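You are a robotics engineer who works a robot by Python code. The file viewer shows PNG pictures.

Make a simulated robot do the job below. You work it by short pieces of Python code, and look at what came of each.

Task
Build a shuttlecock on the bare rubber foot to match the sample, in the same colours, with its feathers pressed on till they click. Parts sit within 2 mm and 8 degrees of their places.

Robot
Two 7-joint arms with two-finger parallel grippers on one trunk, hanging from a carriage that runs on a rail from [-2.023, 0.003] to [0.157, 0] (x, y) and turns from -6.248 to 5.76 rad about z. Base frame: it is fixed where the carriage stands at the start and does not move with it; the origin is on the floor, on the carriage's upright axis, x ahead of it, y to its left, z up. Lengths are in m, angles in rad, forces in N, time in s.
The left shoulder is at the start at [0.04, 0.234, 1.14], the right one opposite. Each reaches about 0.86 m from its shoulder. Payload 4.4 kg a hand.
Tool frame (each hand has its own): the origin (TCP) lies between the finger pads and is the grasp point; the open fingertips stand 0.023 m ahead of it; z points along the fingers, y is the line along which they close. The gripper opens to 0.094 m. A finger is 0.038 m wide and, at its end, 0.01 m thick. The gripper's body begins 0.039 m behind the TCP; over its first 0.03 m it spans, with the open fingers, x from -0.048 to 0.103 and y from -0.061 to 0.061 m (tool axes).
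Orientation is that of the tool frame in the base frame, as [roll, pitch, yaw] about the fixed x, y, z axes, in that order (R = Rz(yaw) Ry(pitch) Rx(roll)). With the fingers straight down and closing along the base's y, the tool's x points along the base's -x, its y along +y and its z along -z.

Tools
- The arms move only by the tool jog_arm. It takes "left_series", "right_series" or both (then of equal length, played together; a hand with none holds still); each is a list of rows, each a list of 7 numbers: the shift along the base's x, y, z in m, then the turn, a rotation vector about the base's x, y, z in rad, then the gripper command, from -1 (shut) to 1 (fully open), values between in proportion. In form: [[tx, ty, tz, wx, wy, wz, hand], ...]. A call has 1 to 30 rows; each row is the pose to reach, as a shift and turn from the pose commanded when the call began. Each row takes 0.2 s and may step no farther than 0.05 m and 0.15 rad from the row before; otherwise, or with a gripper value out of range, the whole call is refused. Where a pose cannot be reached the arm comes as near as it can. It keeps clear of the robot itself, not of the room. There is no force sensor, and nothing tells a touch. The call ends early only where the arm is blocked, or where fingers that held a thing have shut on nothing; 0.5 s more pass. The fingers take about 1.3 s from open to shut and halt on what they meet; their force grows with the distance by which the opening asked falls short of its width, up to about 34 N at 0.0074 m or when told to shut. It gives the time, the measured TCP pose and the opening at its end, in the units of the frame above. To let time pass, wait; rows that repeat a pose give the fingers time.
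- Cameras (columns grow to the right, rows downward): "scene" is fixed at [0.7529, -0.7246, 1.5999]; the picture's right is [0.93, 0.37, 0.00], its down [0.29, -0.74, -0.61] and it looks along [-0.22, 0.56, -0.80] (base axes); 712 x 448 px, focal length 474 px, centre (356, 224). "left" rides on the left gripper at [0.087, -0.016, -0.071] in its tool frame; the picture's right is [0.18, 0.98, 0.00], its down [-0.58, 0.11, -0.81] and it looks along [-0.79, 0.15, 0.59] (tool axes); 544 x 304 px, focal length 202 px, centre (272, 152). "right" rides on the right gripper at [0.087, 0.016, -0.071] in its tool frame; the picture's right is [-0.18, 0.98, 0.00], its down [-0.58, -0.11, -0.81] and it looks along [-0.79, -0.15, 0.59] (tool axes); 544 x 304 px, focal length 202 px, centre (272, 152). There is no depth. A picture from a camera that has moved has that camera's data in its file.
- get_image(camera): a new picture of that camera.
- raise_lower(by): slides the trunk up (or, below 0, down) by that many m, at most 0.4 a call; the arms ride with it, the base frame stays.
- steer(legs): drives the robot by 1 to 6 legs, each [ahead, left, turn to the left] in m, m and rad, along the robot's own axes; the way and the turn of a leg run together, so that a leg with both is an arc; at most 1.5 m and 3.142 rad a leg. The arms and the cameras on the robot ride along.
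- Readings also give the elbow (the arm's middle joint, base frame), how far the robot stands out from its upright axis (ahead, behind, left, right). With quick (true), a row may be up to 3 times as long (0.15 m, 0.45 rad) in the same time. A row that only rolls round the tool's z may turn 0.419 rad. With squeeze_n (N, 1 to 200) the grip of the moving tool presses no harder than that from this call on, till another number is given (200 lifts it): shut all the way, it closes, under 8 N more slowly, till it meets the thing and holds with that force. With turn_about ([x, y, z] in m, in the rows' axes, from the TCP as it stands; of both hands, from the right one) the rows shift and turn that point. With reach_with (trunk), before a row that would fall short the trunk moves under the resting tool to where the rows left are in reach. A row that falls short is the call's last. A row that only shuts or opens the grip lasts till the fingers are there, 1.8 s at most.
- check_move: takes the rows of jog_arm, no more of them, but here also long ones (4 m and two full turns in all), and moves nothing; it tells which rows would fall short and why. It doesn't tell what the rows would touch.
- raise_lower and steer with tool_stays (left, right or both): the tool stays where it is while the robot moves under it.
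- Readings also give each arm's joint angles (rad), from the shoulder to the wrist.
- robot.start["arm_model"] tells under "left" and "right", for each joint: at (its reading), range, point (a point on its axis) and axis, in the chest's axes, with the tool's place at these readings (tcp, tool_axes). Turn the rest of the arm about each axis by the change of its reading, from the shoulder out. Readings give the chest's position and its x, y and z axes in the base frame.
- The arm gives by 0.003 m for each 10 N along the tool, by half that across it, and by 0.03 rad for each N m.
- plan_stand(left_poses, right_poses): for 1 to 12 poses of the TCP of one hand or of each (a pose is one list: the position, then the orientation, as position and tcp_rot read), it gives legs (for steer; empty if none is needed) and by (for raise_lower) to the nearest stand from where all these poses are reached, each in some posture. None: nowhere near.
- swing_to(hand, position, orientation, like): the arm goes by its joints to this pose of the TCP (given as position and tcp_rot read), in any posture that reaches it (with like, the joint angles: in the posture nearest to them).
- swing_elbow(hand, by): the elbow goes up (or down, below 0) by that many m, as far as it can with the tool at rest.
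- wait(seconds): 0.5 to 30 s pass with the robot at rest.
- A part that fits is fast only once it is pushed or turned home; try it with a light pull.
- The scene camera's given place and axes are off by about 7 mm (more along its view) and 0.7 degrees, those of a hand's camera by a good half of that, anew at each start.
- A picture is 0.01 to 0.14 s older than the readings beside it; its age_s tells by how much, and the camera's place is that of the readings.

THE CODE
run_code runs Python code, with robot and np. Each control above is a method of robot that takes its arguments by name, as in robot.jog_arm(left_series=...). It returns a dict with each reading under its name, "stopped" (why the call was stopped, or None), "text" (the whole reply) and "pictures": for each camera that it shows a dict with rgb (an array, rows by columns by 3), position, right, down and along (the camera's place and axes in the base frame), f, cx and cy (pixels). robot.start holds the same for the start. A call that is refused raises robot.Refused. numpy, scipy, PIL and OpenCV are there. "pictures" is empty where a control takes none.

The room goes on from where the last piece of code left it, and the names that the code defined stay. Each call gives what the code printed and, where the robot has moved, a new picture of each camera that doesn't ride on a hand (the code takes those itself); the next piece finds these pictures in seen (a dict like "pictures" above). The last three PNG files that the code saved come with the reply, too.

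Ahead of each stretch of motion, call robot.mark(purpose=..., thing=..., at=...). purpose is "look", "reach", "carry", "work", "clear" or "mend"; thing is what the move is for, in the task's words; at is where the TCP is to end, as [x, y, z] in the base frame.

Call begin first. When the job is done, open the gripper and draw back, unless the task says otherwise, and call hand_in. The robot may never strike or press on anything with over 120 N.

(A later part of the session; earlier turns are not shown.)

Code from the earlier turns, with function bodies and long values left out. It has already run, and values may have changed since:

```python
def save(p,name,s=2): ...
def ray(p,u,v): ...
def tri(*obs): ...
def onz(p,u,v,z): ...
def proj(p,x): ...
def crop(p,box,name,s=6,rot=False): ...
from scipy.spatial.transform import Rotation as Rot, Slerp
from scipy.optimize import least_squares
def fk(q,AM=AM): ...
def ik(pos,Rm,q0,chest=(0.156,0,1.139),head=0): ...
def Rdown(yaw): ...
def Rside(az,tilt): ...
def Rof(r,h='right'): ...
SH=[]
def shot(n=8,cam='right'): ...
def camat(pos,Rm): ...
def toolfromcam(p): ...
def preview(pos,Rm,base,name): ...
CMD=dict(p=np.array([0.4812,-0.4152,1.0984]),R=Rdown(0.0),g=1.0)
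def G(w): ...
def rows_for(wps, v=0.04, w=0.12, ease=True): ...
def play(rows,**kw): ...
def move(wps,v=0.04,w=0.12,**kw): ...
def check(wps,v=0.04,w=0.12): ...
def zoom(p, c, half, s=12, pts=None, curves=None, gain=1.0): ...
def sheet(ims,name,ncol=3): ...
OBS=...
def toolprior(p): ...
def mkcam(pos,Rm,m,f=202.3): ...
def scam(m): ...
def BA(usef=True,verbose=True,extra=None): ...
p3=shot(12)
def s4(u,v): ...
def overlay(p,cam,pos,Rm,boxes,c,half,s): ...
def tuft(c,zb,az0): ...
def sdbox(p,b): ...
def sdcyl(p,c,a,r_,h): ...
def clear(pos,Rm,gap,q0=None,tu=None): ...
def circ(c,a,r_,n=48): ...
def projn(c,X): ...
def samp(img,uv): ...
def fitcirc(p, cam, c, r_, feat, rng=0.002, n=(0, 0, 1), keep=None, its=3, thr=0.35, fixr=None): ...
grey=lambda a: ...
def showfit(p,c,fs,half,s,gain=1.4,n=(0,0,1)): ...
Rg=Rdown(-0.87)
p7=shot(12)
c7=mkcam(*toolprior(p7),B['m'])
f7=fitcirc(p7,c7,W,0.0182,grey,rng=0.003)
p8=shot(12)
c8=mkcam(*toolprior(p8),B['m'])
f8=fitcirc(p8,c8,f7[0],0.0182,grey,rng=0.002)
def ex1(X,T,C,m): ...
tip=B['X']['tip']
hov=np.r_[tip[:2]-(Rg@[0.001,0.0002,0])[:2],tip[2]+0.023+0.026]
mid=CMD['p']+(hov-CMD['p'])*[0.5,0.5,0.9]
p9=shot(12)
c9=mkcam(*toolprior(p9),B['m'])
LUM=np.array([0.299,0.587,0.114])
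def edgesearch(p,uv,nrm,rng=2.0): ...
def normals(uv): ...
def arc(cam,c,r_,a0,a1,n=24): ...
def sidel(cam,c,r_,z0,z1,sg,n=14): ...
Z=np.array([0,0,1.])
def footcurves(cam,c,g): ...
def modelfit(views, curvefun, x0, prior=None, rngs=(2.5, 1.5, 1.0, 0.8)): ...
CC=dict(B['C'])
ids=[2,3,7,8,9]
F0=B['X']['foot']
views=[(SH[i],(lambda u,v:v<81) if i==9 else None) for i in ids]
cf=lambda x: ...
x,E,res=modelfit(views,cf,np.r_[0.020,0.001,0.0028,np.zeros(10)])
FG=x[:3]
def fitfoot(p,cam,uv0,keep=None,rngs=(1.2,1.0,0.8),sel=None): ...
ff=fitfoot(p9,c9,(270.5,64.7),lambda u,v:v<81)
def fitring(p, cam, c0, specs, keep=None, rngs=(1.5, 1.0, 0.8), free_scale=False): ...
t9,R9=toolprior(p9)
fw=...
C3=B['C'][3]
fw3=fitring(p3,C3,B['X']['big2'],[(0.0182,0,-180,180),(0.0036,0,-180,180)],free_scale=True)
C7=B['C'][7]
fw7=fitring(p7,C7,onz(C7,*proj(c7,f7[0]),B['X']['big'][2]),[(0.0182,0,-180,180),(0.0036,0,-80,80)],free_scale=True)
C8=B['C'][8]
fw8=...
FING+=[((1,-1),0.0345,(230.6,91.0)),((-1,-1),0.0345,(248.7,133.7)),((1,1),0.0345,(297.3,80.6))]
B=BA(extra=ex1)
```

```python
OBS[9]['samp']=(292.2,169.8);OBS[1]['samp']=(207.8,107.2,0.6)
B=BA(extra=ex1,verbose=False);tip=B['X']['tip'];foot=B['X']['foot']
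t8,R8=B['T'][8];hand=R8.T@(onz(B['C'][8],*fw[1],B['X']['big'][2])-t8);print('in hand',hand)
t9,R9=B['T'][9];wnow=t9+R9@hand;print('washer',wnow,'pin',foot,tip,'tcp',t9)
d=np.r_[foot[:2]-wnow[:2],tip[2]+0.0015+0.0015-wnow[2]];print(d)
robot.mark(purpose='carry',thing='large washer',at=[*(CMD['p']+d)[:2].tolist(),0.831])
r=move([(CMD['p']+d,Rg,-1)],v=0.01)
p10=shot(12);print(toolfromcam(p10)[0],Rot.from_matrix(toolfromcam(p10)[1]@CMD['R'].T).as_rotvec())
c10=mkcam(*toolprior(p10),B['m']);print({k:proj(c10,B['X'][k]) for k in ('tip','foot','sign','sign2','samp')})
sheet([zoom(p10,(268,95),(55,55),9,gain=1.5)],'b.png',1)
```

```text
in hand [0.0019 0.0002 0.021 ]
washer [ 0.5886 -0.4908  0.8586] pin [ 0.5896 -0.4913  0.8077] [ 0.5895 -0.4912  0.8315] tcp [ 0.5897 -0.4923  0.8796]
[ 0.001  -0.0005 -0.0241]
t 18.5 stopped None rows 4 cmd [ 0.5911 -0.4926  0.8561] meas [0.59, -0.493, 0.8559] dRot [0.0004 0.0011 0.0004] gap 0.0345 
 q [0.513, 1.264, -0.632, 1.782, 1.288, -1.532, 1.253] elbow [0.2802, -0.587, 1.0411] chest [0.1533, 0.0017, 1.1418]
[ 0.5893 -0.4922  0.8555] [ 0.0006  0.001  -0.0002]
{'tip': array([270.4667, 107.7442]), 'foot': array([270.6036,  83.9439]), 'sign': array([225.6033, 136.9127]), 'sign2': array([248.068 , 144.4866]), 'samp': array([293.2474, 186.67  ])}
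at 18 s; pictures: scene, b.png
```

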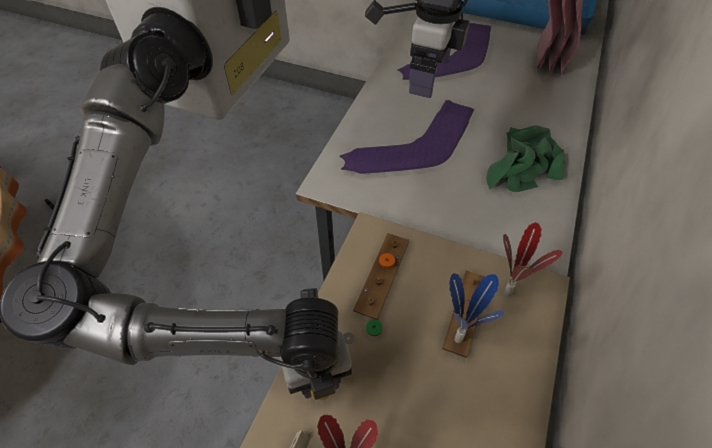

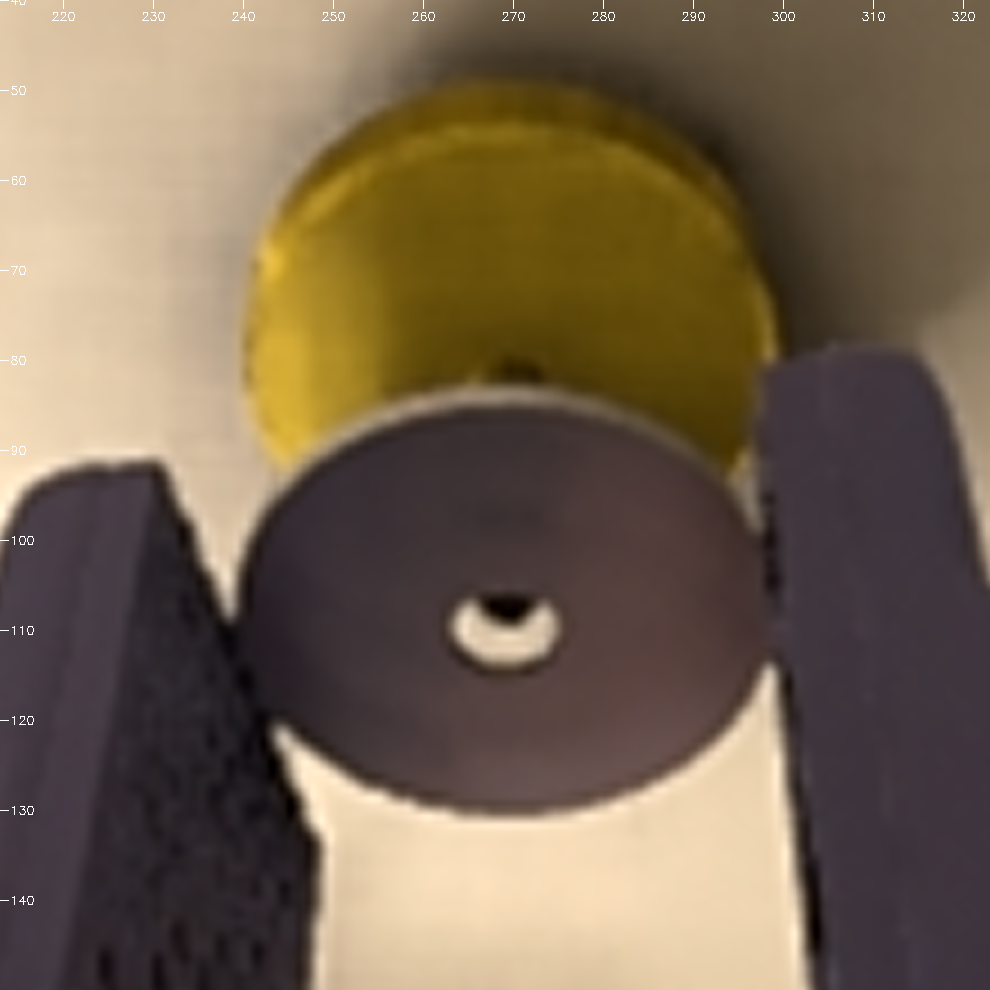

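```python
tg=CMD['p']+Rg@[0.0002,0.0002,0];tg[2]=0.8314
robot.mark(purpose='carry',thing='large washer',at=tg.tolist())
r=move([(np.r_[tg[:2],CMD['p'][2]-0.006],Rg,-1,0.003),(tg,Rg,-1)],v=0.007)
p11=shot(12);print(toolfromcam(p11)[0])
sheet([zoom(p11,(268,110),(55,50),9,gain=1.5)],'b.png',1)
```

```text
t 20.3 stopped None rows 6 cmd [ 0.5911 -0.4923  0.8314] meas [0.5906, -0.4927, 0.8306] dRot [-0.0009  0.0026  0.0004] gap 0.0345 
 q [0.483, 1.239, -0.649, 1.752, 1.257, -1.491, 1.243] elbow [0.2786, -0.5831, 1.0292] chest [0.1534, 0.0017, 1.1418]
[ 0.5915 -0.4916  0.8301]
at 20 s; pictures: scene, b.png
```

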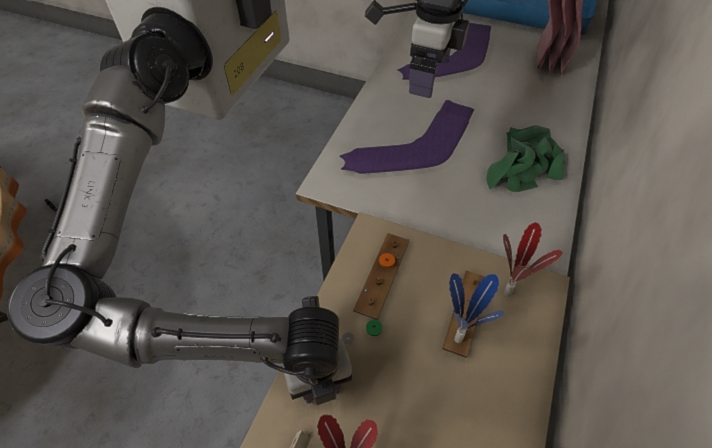

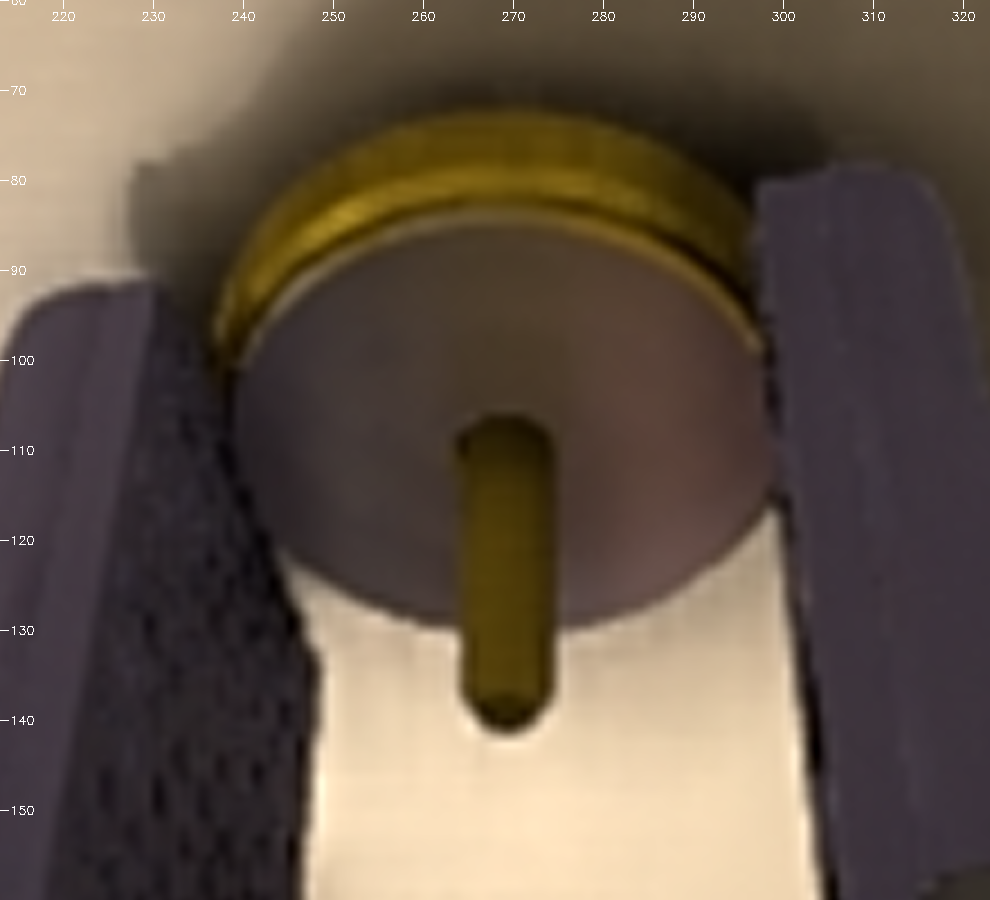

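```python
up=np.r_[CMD['p'][:2],0.864]
robot.mark(purpose='clear',thing='large washer',at=up.tolist())
rows=[[0,0,0,0,0,0,G(0.044)]];CMD['g']=G(0.044)
rows+=rows_for([(up,Rg,G(0.044))],v=0.018)
r=play(rows)
p12=shot(8)
Rg2=Rdown(-1.57);gr=B['X']['green'];h=np.array([gr[0],gr[1]-0.0062,0.840])
robot.mark(purpose='reach',thing='green disc',at=[float(h[0]),float(h[1]),0.824])
r=move([(np.r_[up[:2]*0.45+h[:2]*0.55,0.862],Rdown(-1.26),G(0.044)),(h,Rg2,G(0.044))],v=0.03)
p13=shot(12);print(toolfromcam(p13)[0],Rot.from_matrix(toolfromcam(p13)[1]@CMD['R'].T).as_rotvec())
c13=mkcam(*toolprior(p13),B['m']);print({k:proj(c13,B['X'][k]) for k in B['X']})
save(p13,'a.png',2)
sheet([zoom(p12,(268,85),(45,45),7,gain=1.5),zoom(p13,(268,85),(60,50),8,gain=1.8)],'b.png',2)
```

```text
t 22.2 stopped None rows 4 cmd [ 0.5911 -0.4923  0.864 ] meas [0.5891, -0.4921, 0.8637] dRot [-0.0009  0.0026  0.0004] gap 0.0434 
 q [0.518, 1.269, -0.623, 1.791, 1.297, -1.548, 1.257] elbow [0.2729, -0.5873, 1.0412] chest [0.1534, 0.0017, 1.1418]
t 23.9 stopped None rows 7 cmd [ 0.6348 -0.364   0.84  ] meas [0.6358, -0.3642, 0.8387] dRot [-0.002   0.0056 -0.0026] gap 0.0434 
 q [0.639, 0.935, -0.693, 1.813, 1.096, -1.735, 2.176] elbow [0.3529, -0.5274, 0.9611] chest [0.1528, -0.0006, 1.1407]
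[ 0.6342 -0.3638  0.839 ] [-0.0036  0.0038 -0.0025]
{'A': array([181.6942,  78.3587]), 'B': array([261.3144,  66.9856]), 'PA': array([512.8415,  46.6928]), 'PB': array([620.7588,  29.9903]), 'big': array([381.1088, 158.7866]), 'big2': array([509.8072,  81.6523]), 'foot': array([251.7004, 191.4449]), 'green': array([267.6642,  91.0259]), 'orange': array([ -639.5578, -1659.3087]), 'samp': array([328.9716, 222.0407]), 'screw': array([129.9787, -28.6782]), 'sign': array([261.6988, 208.7748]), 'sign2': array([277.2053, 207.7751]), 'small': array([231.4998, 130.9932]), 'tip': array([250.2962, 211.4949])}
at 24 s; pictures: scene, a.png, b.png
```

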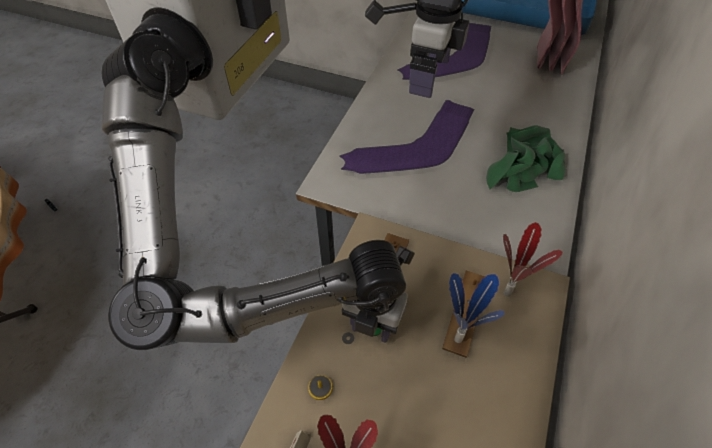

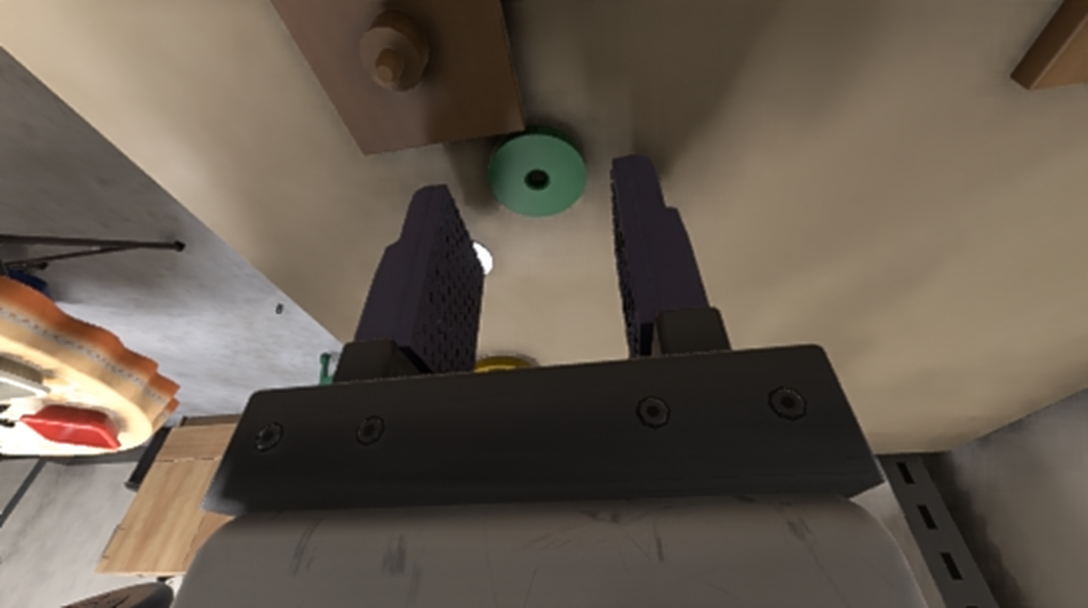

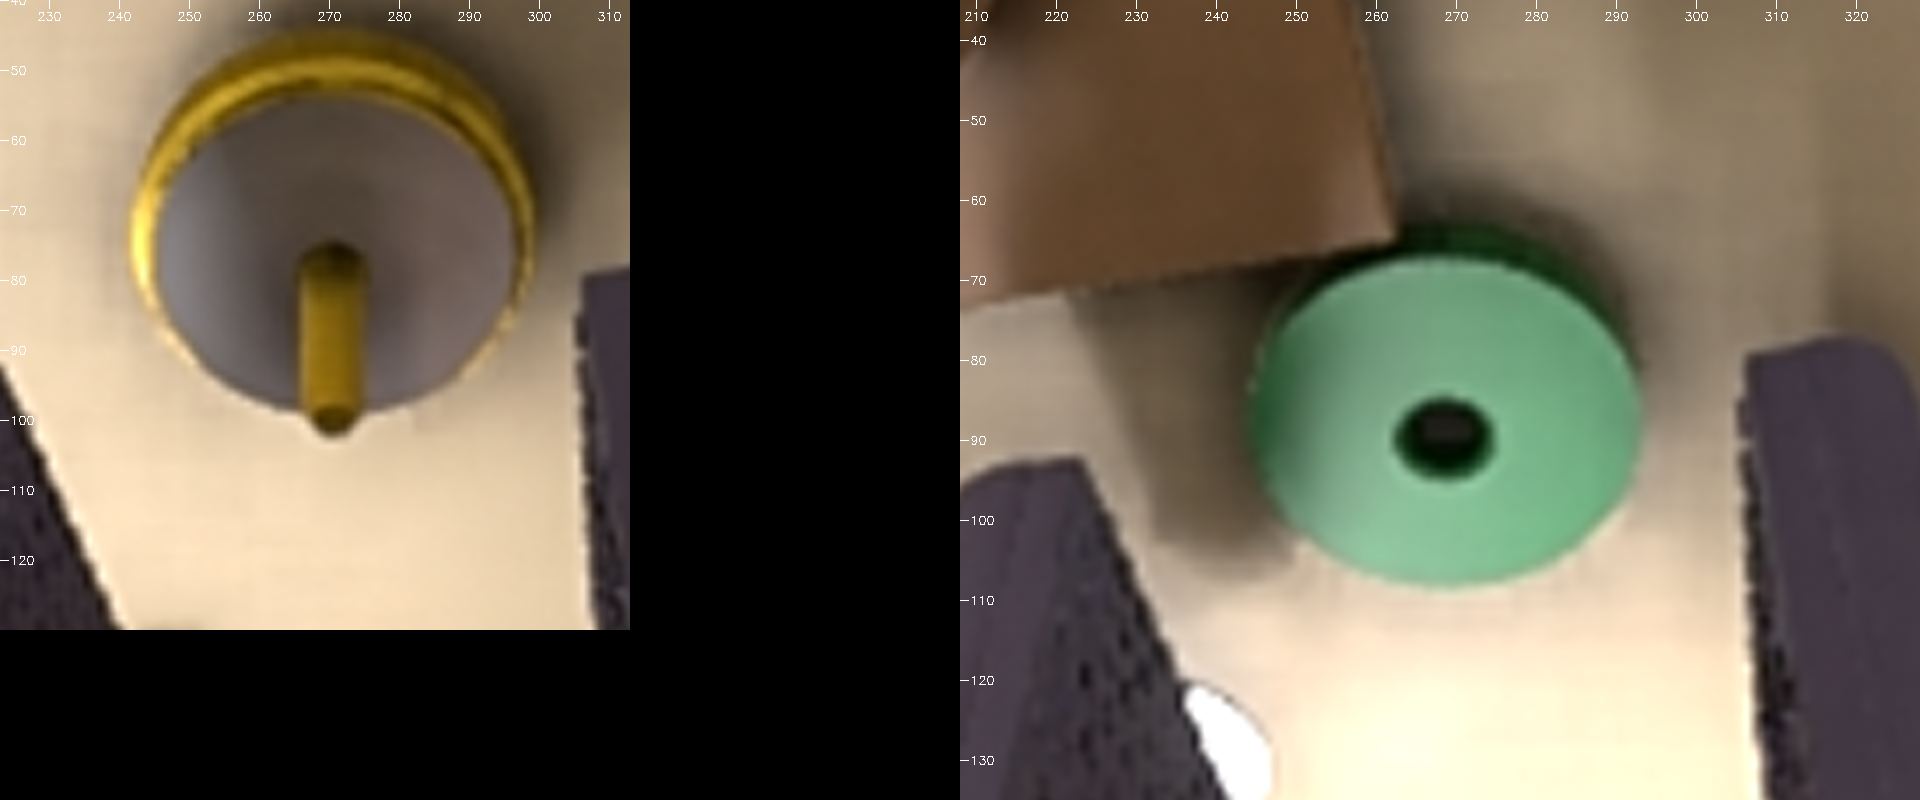

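```python
fg=fitring(p13,c13,onz(c13,268.5,89.8,0.805),[(0.0147,0,-60,60),(0.0147,0,100,260),(0.0038,0,-180,180)],free_scale=True);print(fg[:3],fg[5])
print('B',onz(c13,262.6,64.8,0.8058),'A',onz(c13,182.7,77,0.8058))
g=np.array([fg[0][0],fg[0][1]-0.0062,0.8245])
robot.mark(purpose='reach',thing='green disc',at=g.tolist())
rows=rows_for([(g,Rg2,G(0.039))],v=0.008);rows.append(rows[-1][:6]+[-1.0])
r=play(rows,squeeze_n=10)
p14=shot(12);print(toolfromcam(p14)[0],Rot.from_matrix(toolfromcam(p14)[1]@CMD['R'].T).as_rotvec())
c14=mkcam(*toolprior(p14),B['m'])
sheet([zoom(p14,(268,103),(60,45),8,gain=1.6)],'a.png',1)
sheet([zoom(p,proj(c,B['X'][k]),14,14,gain=1.6) for p,c in ((p13,c13),(p14,c14)) for k in ('A','B','PA')],'b.png',3)
```

```text
(array([ 0.6355, -0.3572,  0.805 ]), array([268.6535,  89.9459]), np.float64(0.113148219078531)) 1.0213917080169401
B [ 0.6355 -0.3399  0.8058] A [ 0.5889 -0.3393  0.8058]
t 26.2 stopped None rows 4 cmd [ 0.6355 -0.3634  0.8245] meas [0.6349, -0.3645, 0.8239] dRot [-0.      0.0006 -0.0016] gap 0.0288 
 q [0.616, 0.93, -0.7, 1.799, 1.075, -1.702, 2.164] elbow [0.351, -0.5226, 0.9569] chest [0.1528, -0.0006, 1.1407]
[ 0.6339 -0.3646  0.8223] [ 0.0004 -0.0012  0.0006]
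at 26 s; pictures: scene, a.png, b.png
```

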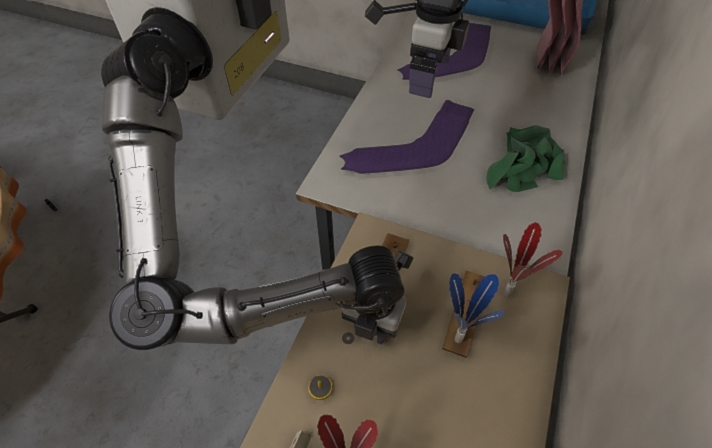

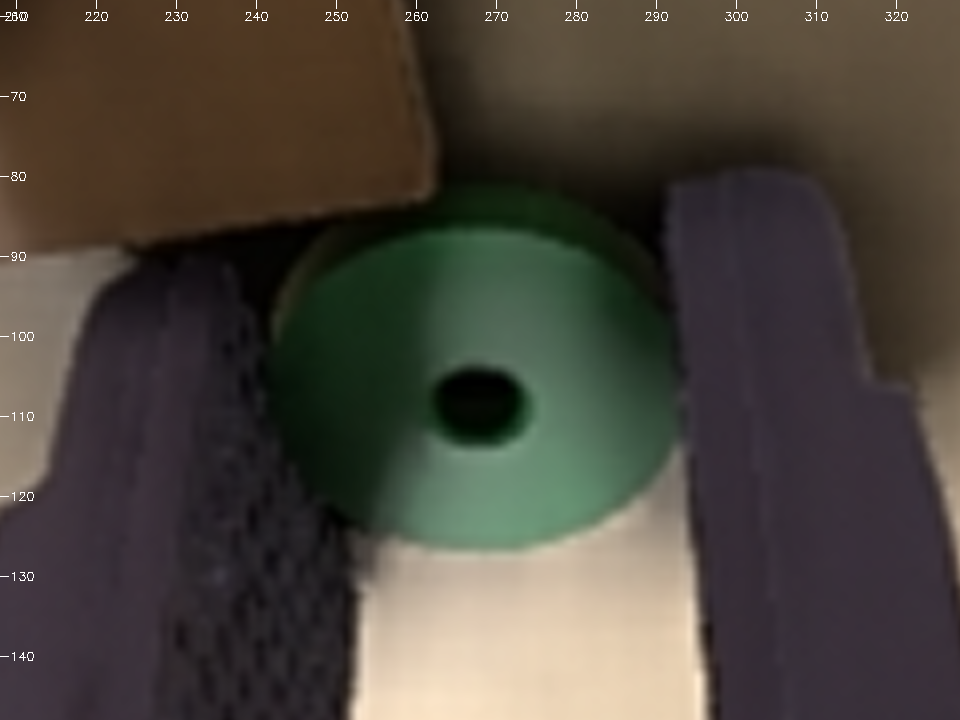

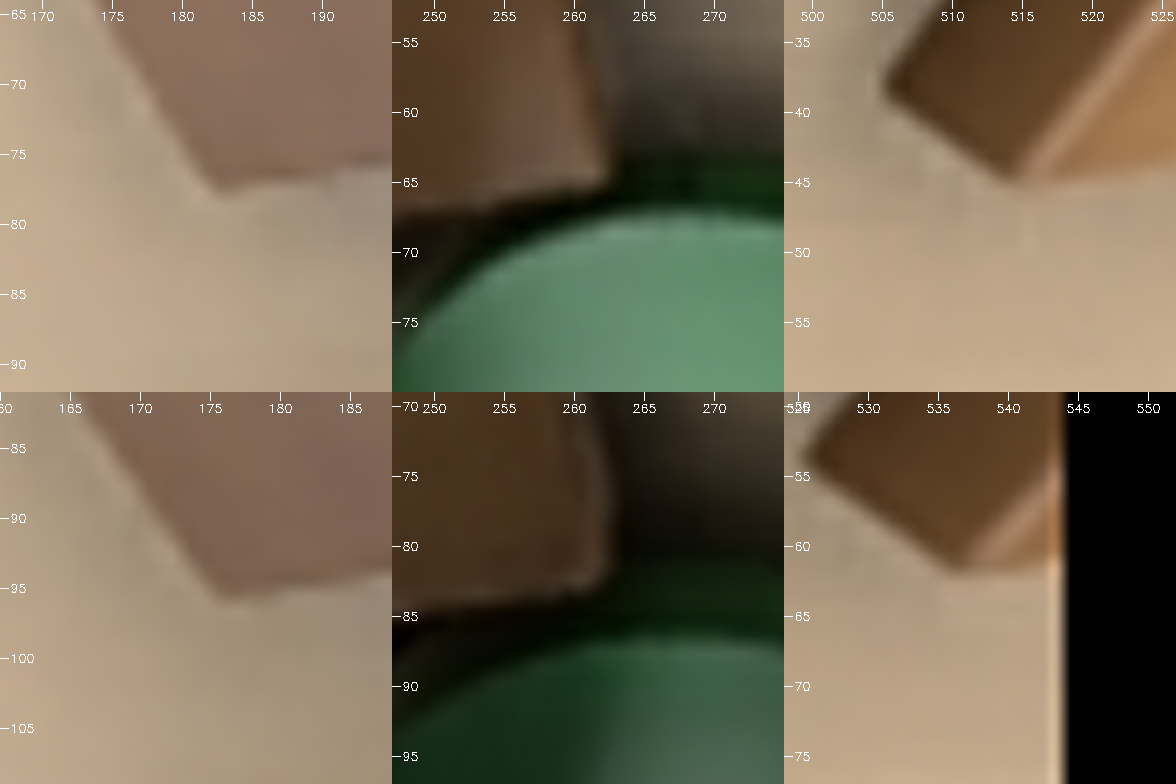

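```python
assert SH[14] is p14
OBS[13]=dict(A=(182.4,78.0,0.5),B=(262.5,65.1,0.5),PA=(515.5,45.3,0.8),green=(*fg[1],0.2))
OBS[14]=dict(A=(175.7,96.0,0.5),B=(262.3,83.0,0.5),PA=(537.6,62.0,0.8))
c12=mkcam(*toolprior(p12),B['m'])
ff=fitfoot(p12,c12,(270.4,77.3),sel=(1,2,3),rngs=(1.5,1,.8));print(ff[:3])
OBS[12]=dict(foot=(*ff[1],0.35),tip=(270.5,100.0))
OBS[11]=dict(tip=(269.4,139.2))
B=BA(extra=ex1);tip=B['X']['tip'];foot=B['X']['foot']
C14=B['C'][14];t14,R14=B['T'][14]
fg2=fitring(p14,C14,onz(C14,268,108.8,B['X']['green'][2]),[(0.015,0,-60,60),(0.015,0,130,230),(0.0037,0,-180,180)],free_scale=True);print(fg2[:3],fg2[5])
hand=R14.T@(fg2[0]-t14);print('in hand',hand)
hov=np.r_[tip[:2]-(Rg2@hand)[:2],tip[2]+0.024+0.016]
print(hov,clear(hov,Rg2,0.03)[0],clear(hov-[0,0,0.04],Rg2,0.03)[0])
robot.mark(purpose='carry',thing='green disc',at=[float(hov[0]),float(hov[1]),0.834])
mid=CMD['p']+(hov-CMD['p'])*[0.5,0.5,0.9]
r=move([(CMD['p']+[0,-0.003,0.012],Rg2,-1,0.012),(mid,Rg2,-1),(hov,Rg2,-1)],v=0.028)
p15=shot(12);print(toolfromcam(p15)[0],Rot.from_matrix(toolfromcam(p15)[1]@CMD['R'].T).as_rotvec())
c15=mkcam(*toolprior(p15),B['m']);print({k:proj(c15,B['X'][k]) for k in ('tip','foot','sign','sign2','samp')})
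save(p15,'a.png',2)
sheet([zoom(p15,(268,85),(55,55),9,gain=1.5)],'b.png',1)
```

```text
(array([ 0.59  , -0.4914,  0.8077]), array([270.8101,  77.8674]), np.float64(0.064784282766517))
cost 75.84620461726549 dof 136 
mount [-0.0037 -0.0003  0.0017 -0.0015 -0.0052 -0.0101] sd [0.0004 0.0002 0.0008 0.0016 0.0013 0.0014] 
scene [-0.0074  0.0096 -0.009   0.0048  0.0056  0.0011] fg [-0.0008  0.0009 -0.0001]
[[ 0.0004  0.      0.0004 -0.0001 -0.0008  0.0001]
 [-0.0005  0.     -0.0002  0.0001  0.0008 -0.0001]
 [ 0.001  -0.0004  0.0003 -0.0002 -0.0003  0.0002]
 [ 0.0003  0.0001  0.0003 -0.     -0.      0.    ]
 [ 0.0001 -0.0002  0.0001  0.      0.0001 -0.0002]
 [ 0.0002 -0.0008 -0.0003 -0.0002  0.     -0.0001]
 [ 0.0003  0.0004  0.0001  0.0003 -0.0002  0.    ]
 [-0.0002  0.0004 -0.0008 -0.0001  0.0001  0.0004]
 [-0.0004  0.      0.0006 -0.0003  0.0003  0.0002]
 [-0.0002  0.0007 -0.0006  0.0003  0.0001 -0.0001]
 [-0.0002 -0.0004 -0.     -0.0001  0.0002  0.    ]
 [ 0.      0.0003  0.0003  0.     -0.0003 -0.0002]
 [-0.0002  0.0002 -0.0002  0.      0.      0.    ]
 [-0.0004 -0.0004  0.0001  0.     -0.      0.    ]]
A [ 0.5878 -0.3408  0.805 ] [0.0004 0.0005 0.0009] [(-0.1, -0.1), (0.1, 0.4), (-0.3, 0.2), (0.0, 0.1), (-0.2, -0.2)]
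B [ 0.6352 -0.3406  0.806 ] [0.0003 0.0005 0.001 ] [(0.0, 0.2), (0.3, -0.2), (-0.0, 0.2), (0.0, 0.1), (-0.0, -0.1)]
PA [ 0.7593 -0.351   0.8075] [0.0004 0.0004 0.0009] [(0.0, 0.1), (-0.2, -0.2), (0.5, 0.3), (-0.2, 0.2), (0.4, 0.3), (-0.4, -0.2), (-0.2, 0.0), (-0.3, -0.2), (0.3, 0.6)]
PB [ 0.802  -0.3508  0.8077] [0.0005 0.0004 0.0009] [(0.0, -0.3), (0.2, 0.2), (-0.4, 0.0), (-0.2, -0.2), (-0.3, -0.1), (0.2, -0.4), (0.1, -0.0)]
big [ 0.7251 -0.4549  0.8013] [0.0004 0.0004 0.0009] [(-0.0, -0.1), (0.0, 0.0), (-0.0, 0.1), (0.0, -0.1)]
big2 [ 0.7805 -0.3795  0.8013] [0.0005 0.0004 0.0009] [(0.1, 0.2), (0.0, -0.0), (-0.1, -0.0), (-0.0, 0.0)]
foot [ 0.5899 -0.4913  0.8074] [0.0003 0.0004 0.0008] [(-0.1, 0.3), (-0.1, -0.1), (-0.1, -0.1), (0.0, -0.2), (0.3, 0.4), (0.0, -0.1), (-0.1, 0.0), (0.0, -0.1), (-0.1, -0.1)]
green [ 0.6352 -0.3579  0.8046] [0.0003 0.0004 0.0009] [(0.1, -0.0), (0.1, 0.1), (-0.1, 0.1), (-0.0, 0.0)]
orange [ 0.6113 -0.2232  0.8206] [0.0008 0.001  0.0017] [(0.1, 0.0), (-0.0, 0.1)]
samp [ 0.6814 -0.5966  0.8162] [0.0008 0.0011 0.0012] [(-0.1, 0.4), (0.3, 0.5), (0.0, -0.1), (-0.2, -0.2)]
screw [ 0.5951 -0.2928  0.8079] [0.0007 0.0007 0.0014] [(-0.1, 0.0), (-0.4, -0.2), (0.3, -0.4)]
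sign [ 0.5845 -0.5684  0.8   ] [0.0004 0.0006 0.0009] [(0.1, -0.6), (0.0, -0.5), (0.2, 0.4), (-0.1, -0.1), (-0.0, -0.0), (0.2, 0.0)]
sign2 [ 0.6079 -0.5684  0.8   ] [0.0004 0.0008 0.0009] [(-0.5, -0.1), (0.2, -0.1), (0.1, 0.1), (0.2, 0.2)]
small [ 0.5992 -0.3927  0.8014] [0.0004 0.0005 0.0009] [(0.0, 0.0), (0.0, -0.0), (0.0, 0.1)]
tip [ 0.5898 -0.4912  0.8312] [0.0003 0.0004 0.0008] [(0.3, 0.1), (-0.2, -0.0), (0.3, 0.1), (-0.1, 0.4), (0.0, 0.1), (-0.1, -0.1), (0.1, -0.0), (-0.2, 0.1)]
(array([ 0.6343, -0.3589,  0.8046]), array([267.6065, 109.0075]), np.float64(0.09203296666916527)) 1.0087575629478331
in hand [ 0.0052 -0.0001  0.0188]
[ 0.5899 -0.4965  0.8712] {'blue': ('cam', 0.1314), 'samp': ('box', 0.0373), 'red': ('cam', 0.2509)} {'blue': ('cam', 0.1332), 'samp': ('wrist', 0.033), 'red': ('cam', 0.2522)}
t 28.3 stopped None rows 8 cmd [ 0.5899 -0.4965  0.8712] meas [0.5877, -0.4963, 0.8701] dRot [-0.     -0.0006 -0.0016] gap 0.0288 
 q [0.469, 1.26, -0.538, 1.792, 1.292, -1.585, 1.939] elbow [0.2747, -0.588, 1.038] chest [0.1529, -0.0005, 1.1407]
[ 0.5889 -0.4953  0.8709] [ 0.0009 -0.0005  0.0001]
{'tip': array([270.6491,  87.4004]), 'foot': array([270.8061,  66.5329]), 'sign': array([279.0077, 131.5588]), 'sign2': array([301.8087, 128.8112]), 'samp': array([376.443 , 150.1986])}
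at 28 s; pictures: scene, a.png, b.png
```

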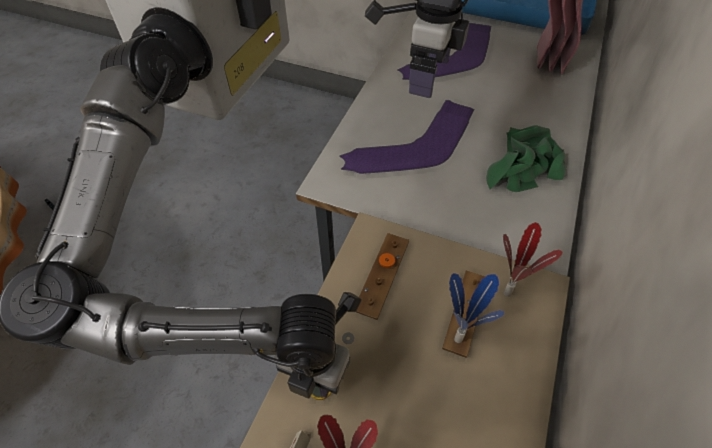

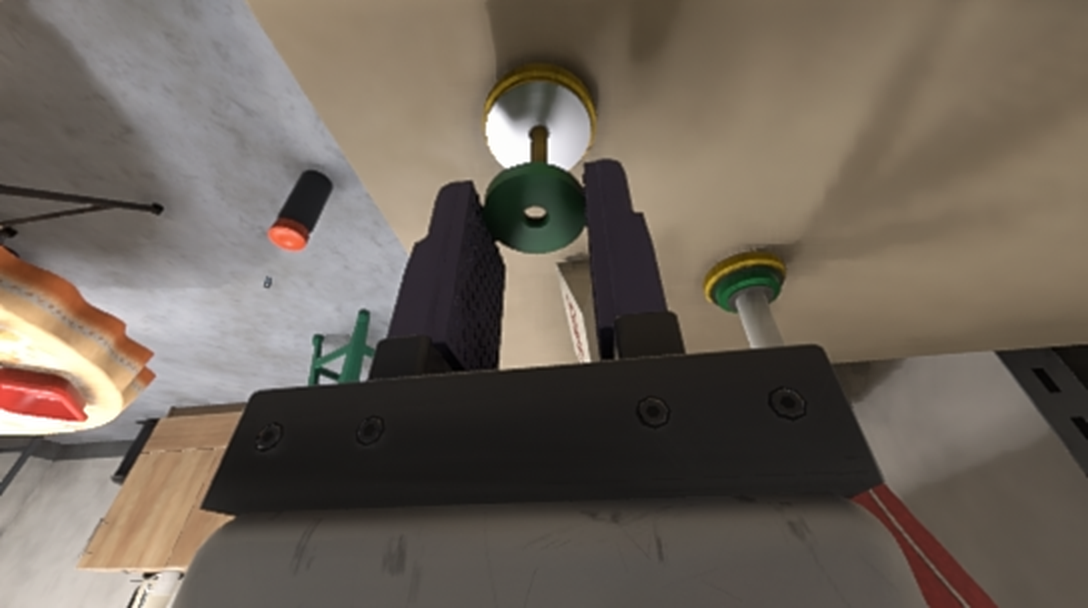

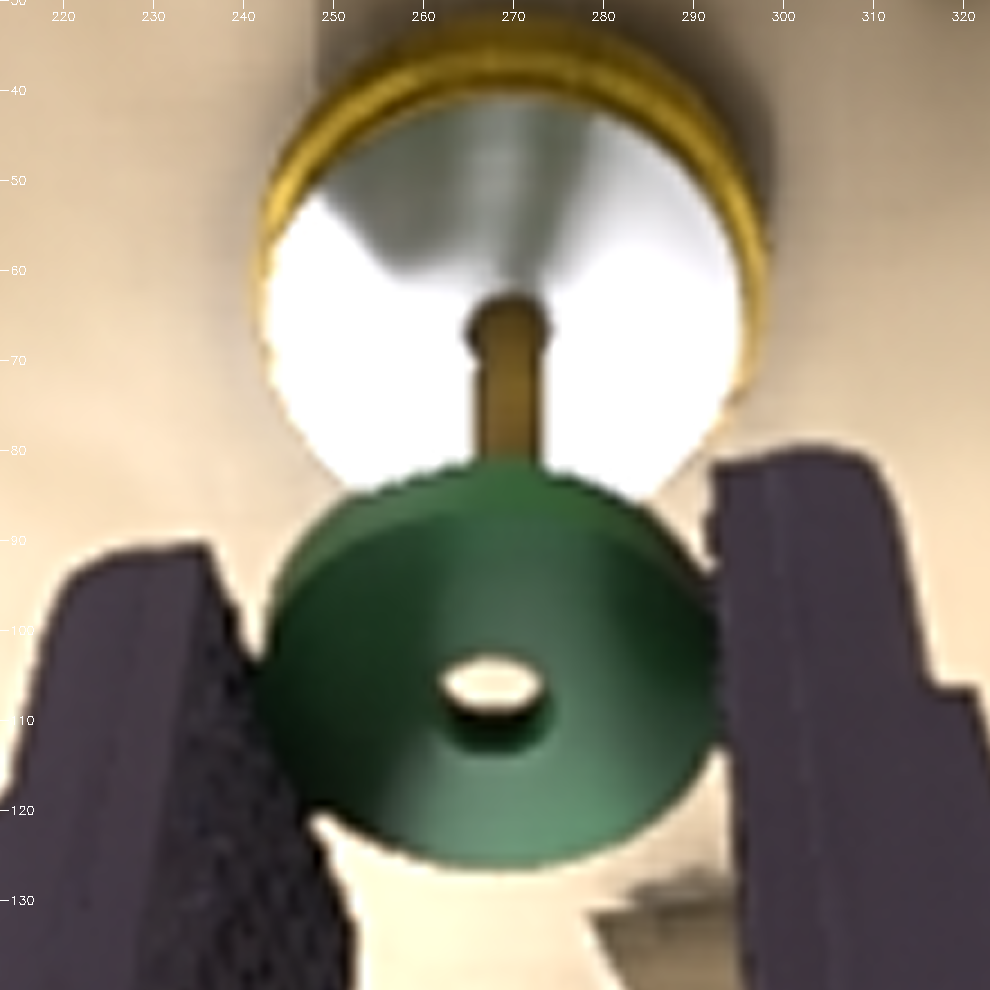

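```python
ff=fitfoot(p15,c15,(269.8,66.0),keep=lambda u,v:v<80,sel=(1,2,3,6,7),rngs=(1.2,1,.8));print(ff[:3])
OBS[15]=dict(foot=(*ff[1],0.3),sign=(278.2,131.3,0.4))
B=BA(extra=ex1,verbose=False);tip=B['X']['tip'];foot=B['X']['foot']
t,Rm=B['T'][15];now=t+Rm@hand;print('disc',now,'pin',foot,tip,'tcp',t)
d=np.r_[foot[:2]-now[:2],tip[2]+0.001+0.0046-now[2]];print(d)
sheet([zoom(p15,(268,70),40,8,pts=ff[3],curves=ff[4])],'a.png',1)
robot.mark(purpose='carry',thing='green disc',at=[*(CMD['p']+d)[:2].tolist(),0.8335])
r=move([(CMD['p']+d,Rg2,-1)],v=0.008)
p16=shot(12);print(toolfromcam(p16)[0],Rot.from_matrix(toolfromcam(p16)[1]@CMD['R'].T).as_rotvec())
c16=mkcam(*toolprior(p16),B['m']);print({k:proj(c16,B['X'][k]) for k in ('tip','foot','sign','sign2','samp')})
sheet([zoom(p16,(268,98),(55,58),9,gain=1.3)],'b.png',1)
```

```text
(array([ 0.5891, -0.4911,  0.8074]), array([269.5862,  66.3541]), np.float64(0.09062643112954694))
disc [ 0.5887 -0.4907  0.8518] pin [ 0.5897 -0.4911  0.8076] [ 0.5896 -0.491   0.8314] tcp [ 0.5888 -0.4959  0.8706]
[ 0.001  -0.0004 -0.0148]
t 29.9 stopped None rows 3 cmd [ 0.5909 -0.4969  0.8564] meas [0.5913, -0.4977, 0.8567] dRot [ 0.      0.0006 -0.0016] gap 0.0288 
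 q [0.456, 1.246, -0.548, 1.775, 1.271, -1.562, 1.932] elbow [0.2758, -0.5834, 1.0296] chest [0.1528, -0.0006, 1.1407]
[ 0.5897 -0.4969  0.8572] [ 0.0009  0.0009 -0.0014]
{'tip': array([266.2072,  99.9907]), 'foot': array([266.8647,  76.402 ]), 'sign': array([276.8041, 140.9622]), 'sign2': array([300.5836, 138.2846]), 'samp': array([378.5928, 160.5135])}
at 30 s; pictures: scene, a.png, b.png
```

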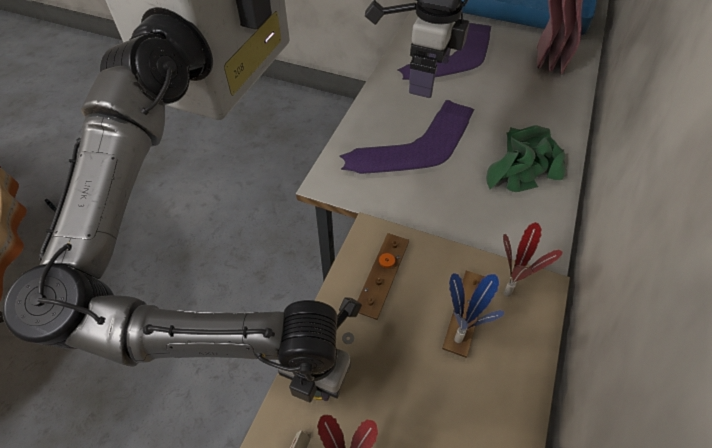

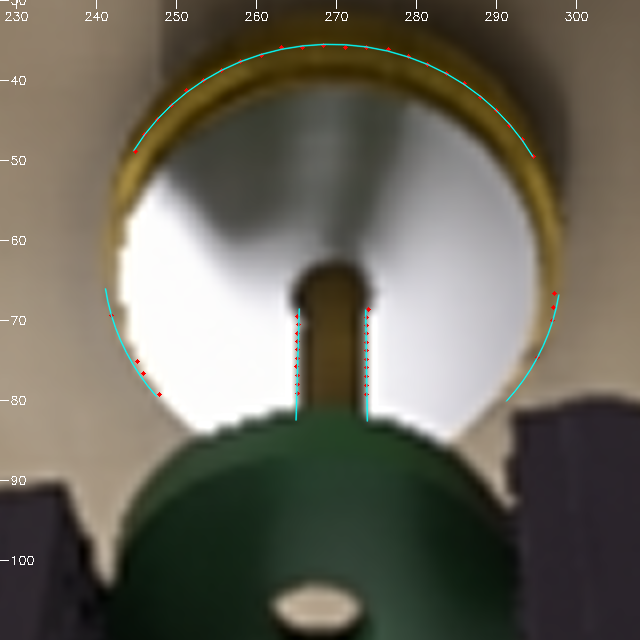

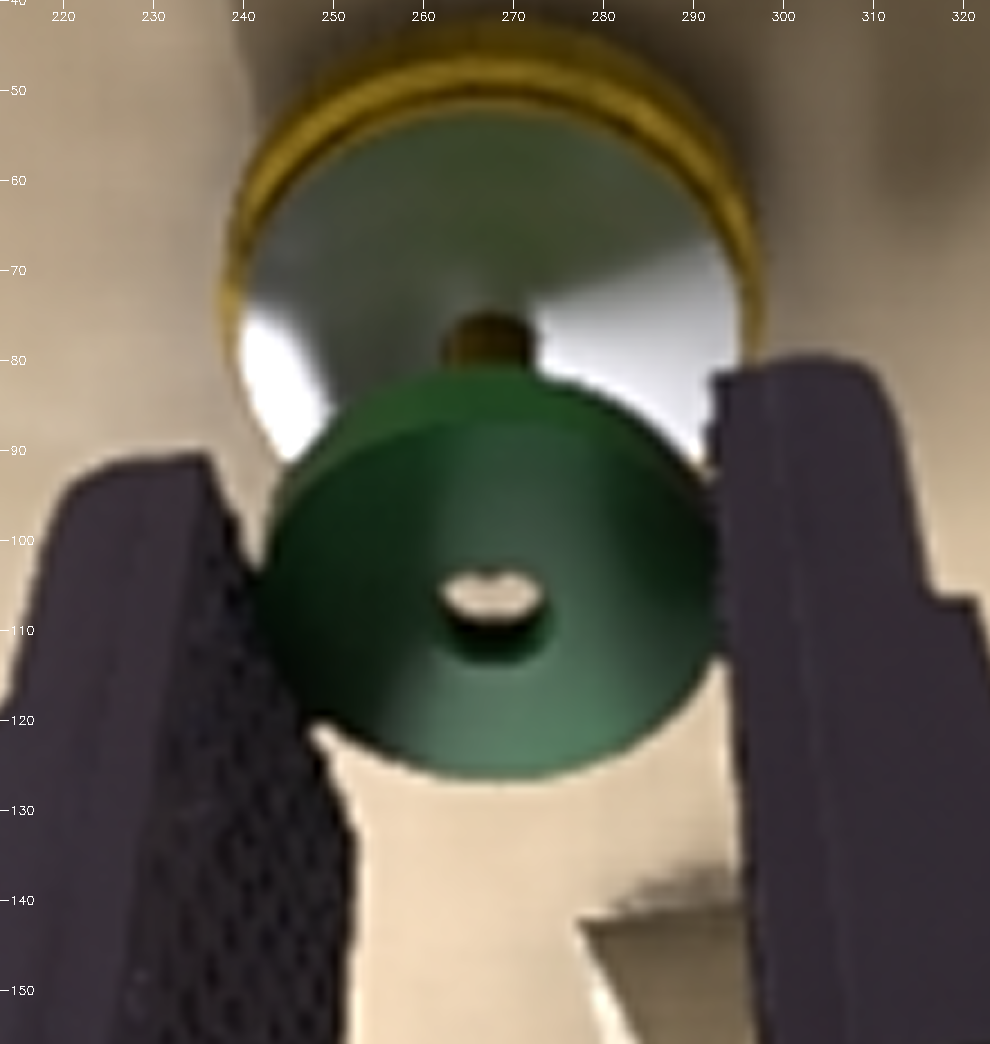

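```python
tg=CMD['p']+Rg2@[0.0002,-0.0001,0];tg[2]=0.8335
robot.mark(purpose='carry',thing='green disc',at=tg.tolist())
r=move([(np.r_[tg[:2],CMD['p'][2]-0.006],Rg2,-1,0.003),(tg,Rg2,-1)],v=0.007)
p17=shot(12);print(toolfromcam(p17)[0])
sheet([zoom(p17,(268,115),(55,55),9,gain=1.5)],'b.png',1)
```

```text
t 31.5 stopped None rows 6 cmd [ 0.5908 -0.4967  0.8335] meas [0.59, -0.4975, 0.8346] dRot [ 0.      0.0006 -0.0016] gap 0.0288 
 q [0.431, 1.222, -0.562, 1.751, 1.241, -1.524, 1.923] elbow [0.2747, -0.583, 1.0224] chest [0.1529, -0.0006, 1.1407]
[ 0.59   -0.4958  0.833 ]
at 32 s; pictures: scene, b.png
```

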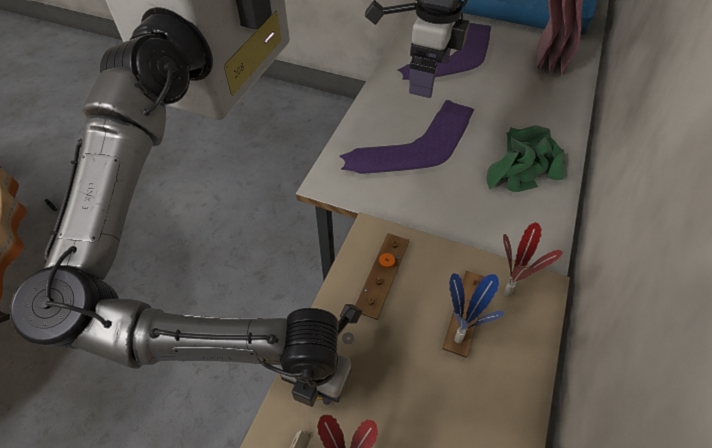

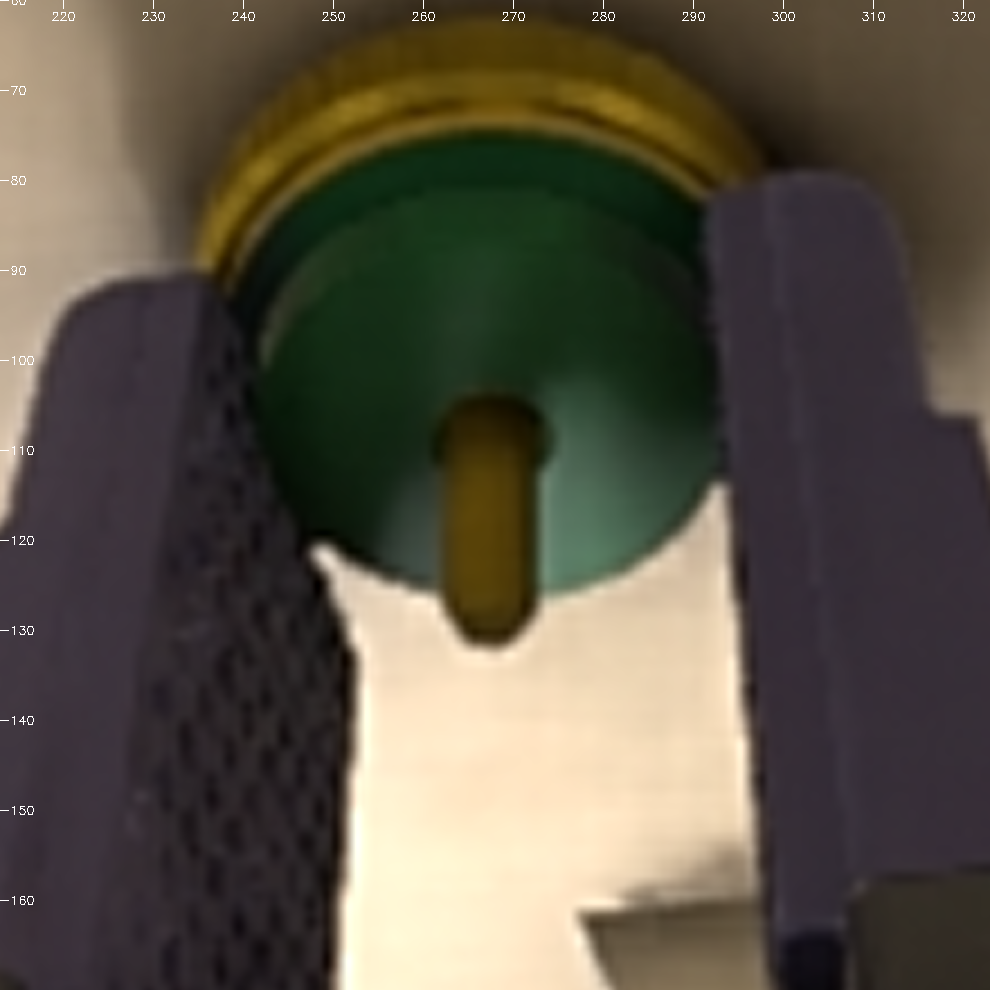

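```python
up=np.r_[CMD['p'][:2],0.862]
robot.mark(purpose='clear',thing='green disc',at=up.tolist())
rows=[[0,0,0,0,0,0,G(0.037)]];CMD['g']=G(0.037)
rows+=rows_for([(up,Rg2,G(0.037))],v=0.018)
r=play(rows)
p18=shot(8)
sm=B['X']['small'];h=np.array([sm[0],sm[1]-0.001,0.834])
robot.mark(purpose='reach',thing='small washer',at=[float(h[0]),float(h[1]),0.8221])
r=move([(np.r_[up[:2]*0.5+h[:2]*0.5,0.858],Rg2,G(0.036)),(h,Rg2,G(0.033))],v=0.028)
p19=shot(12);print(toolfromcam(p19)[0],Rot.from_matrix(toolfromcam(p19)[1]@CMD['R'].T).as_rotvec())
c19=mkcam(*toolprior(p19),B['m']);print({k:proj(c19,B['X'][k]) for k in B['X']})
save(p19,'a.png',2)
sheet([zoom(p18,(268,85),(45,45),7,gain=1.3),zoom(p19,(268,95),(50,40),8,gain=1.3)],'b.png',2)
```

```text
t 33.3 stopped None rows 4 cmd [ 0.5908 -0.4967  0.862 ] meas [0.5905, -0.4976, 0.8619] dRot [ 0.      0.0006 -0.0016] gap 0.0364 
 q [0.459, 1.25, -0.539, 1.784, 1.278, -1.574, 1.936] elbow [0.275, -0.5847, 1.0335] chest [0.1528, -0.0006, 1.1407]
t 34.9 stopped None rows 5 cmd [ 0.5992 -0.3935  0.834 ] meas [0.5982, -0.394, 0.8356] dRot [-0.001   0.0006 -0.0016] gap 0.0335 
 q [0.513, 1.054, -0.623, 1.902, 1.133, -1.67, 2.162] elbow [0.3149, -0.5513, 0.9787] chest [0.1529, -0.0006, 1.1407]
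[ 0.598  -0.3934  0.834 ] [-0.0016  0.0009 -0.001 ]
{'A': array([222.5836,  10.782 ]), 'B': array([338.03  , -13.7291]), 'PA': array([713.6144, -54.6766]), 'PB': array([894.6125, -89.9294]), 'big': array([441.5988, 137.3323]), 'big2': array([657.9244,  18.0324]), 'foot': array([279.226 , 180.2037]), 'green': array([334.2838,  31.6073]), 'orange': array([ 455.7533, 1325.0582]), 'samp': array([358.6818, 216.9067]), 'screw': array([ 172.064 , -235.6573]), 'sign': array([283.5238, 202.3594]), 'sign2': array([301.1029, 201.1131]), 'small': array([270.8992,  97.8104]), 'tip': array([279.7336, 202.7312])}
at 35 s; pictures: scene, a.png, b.png
```

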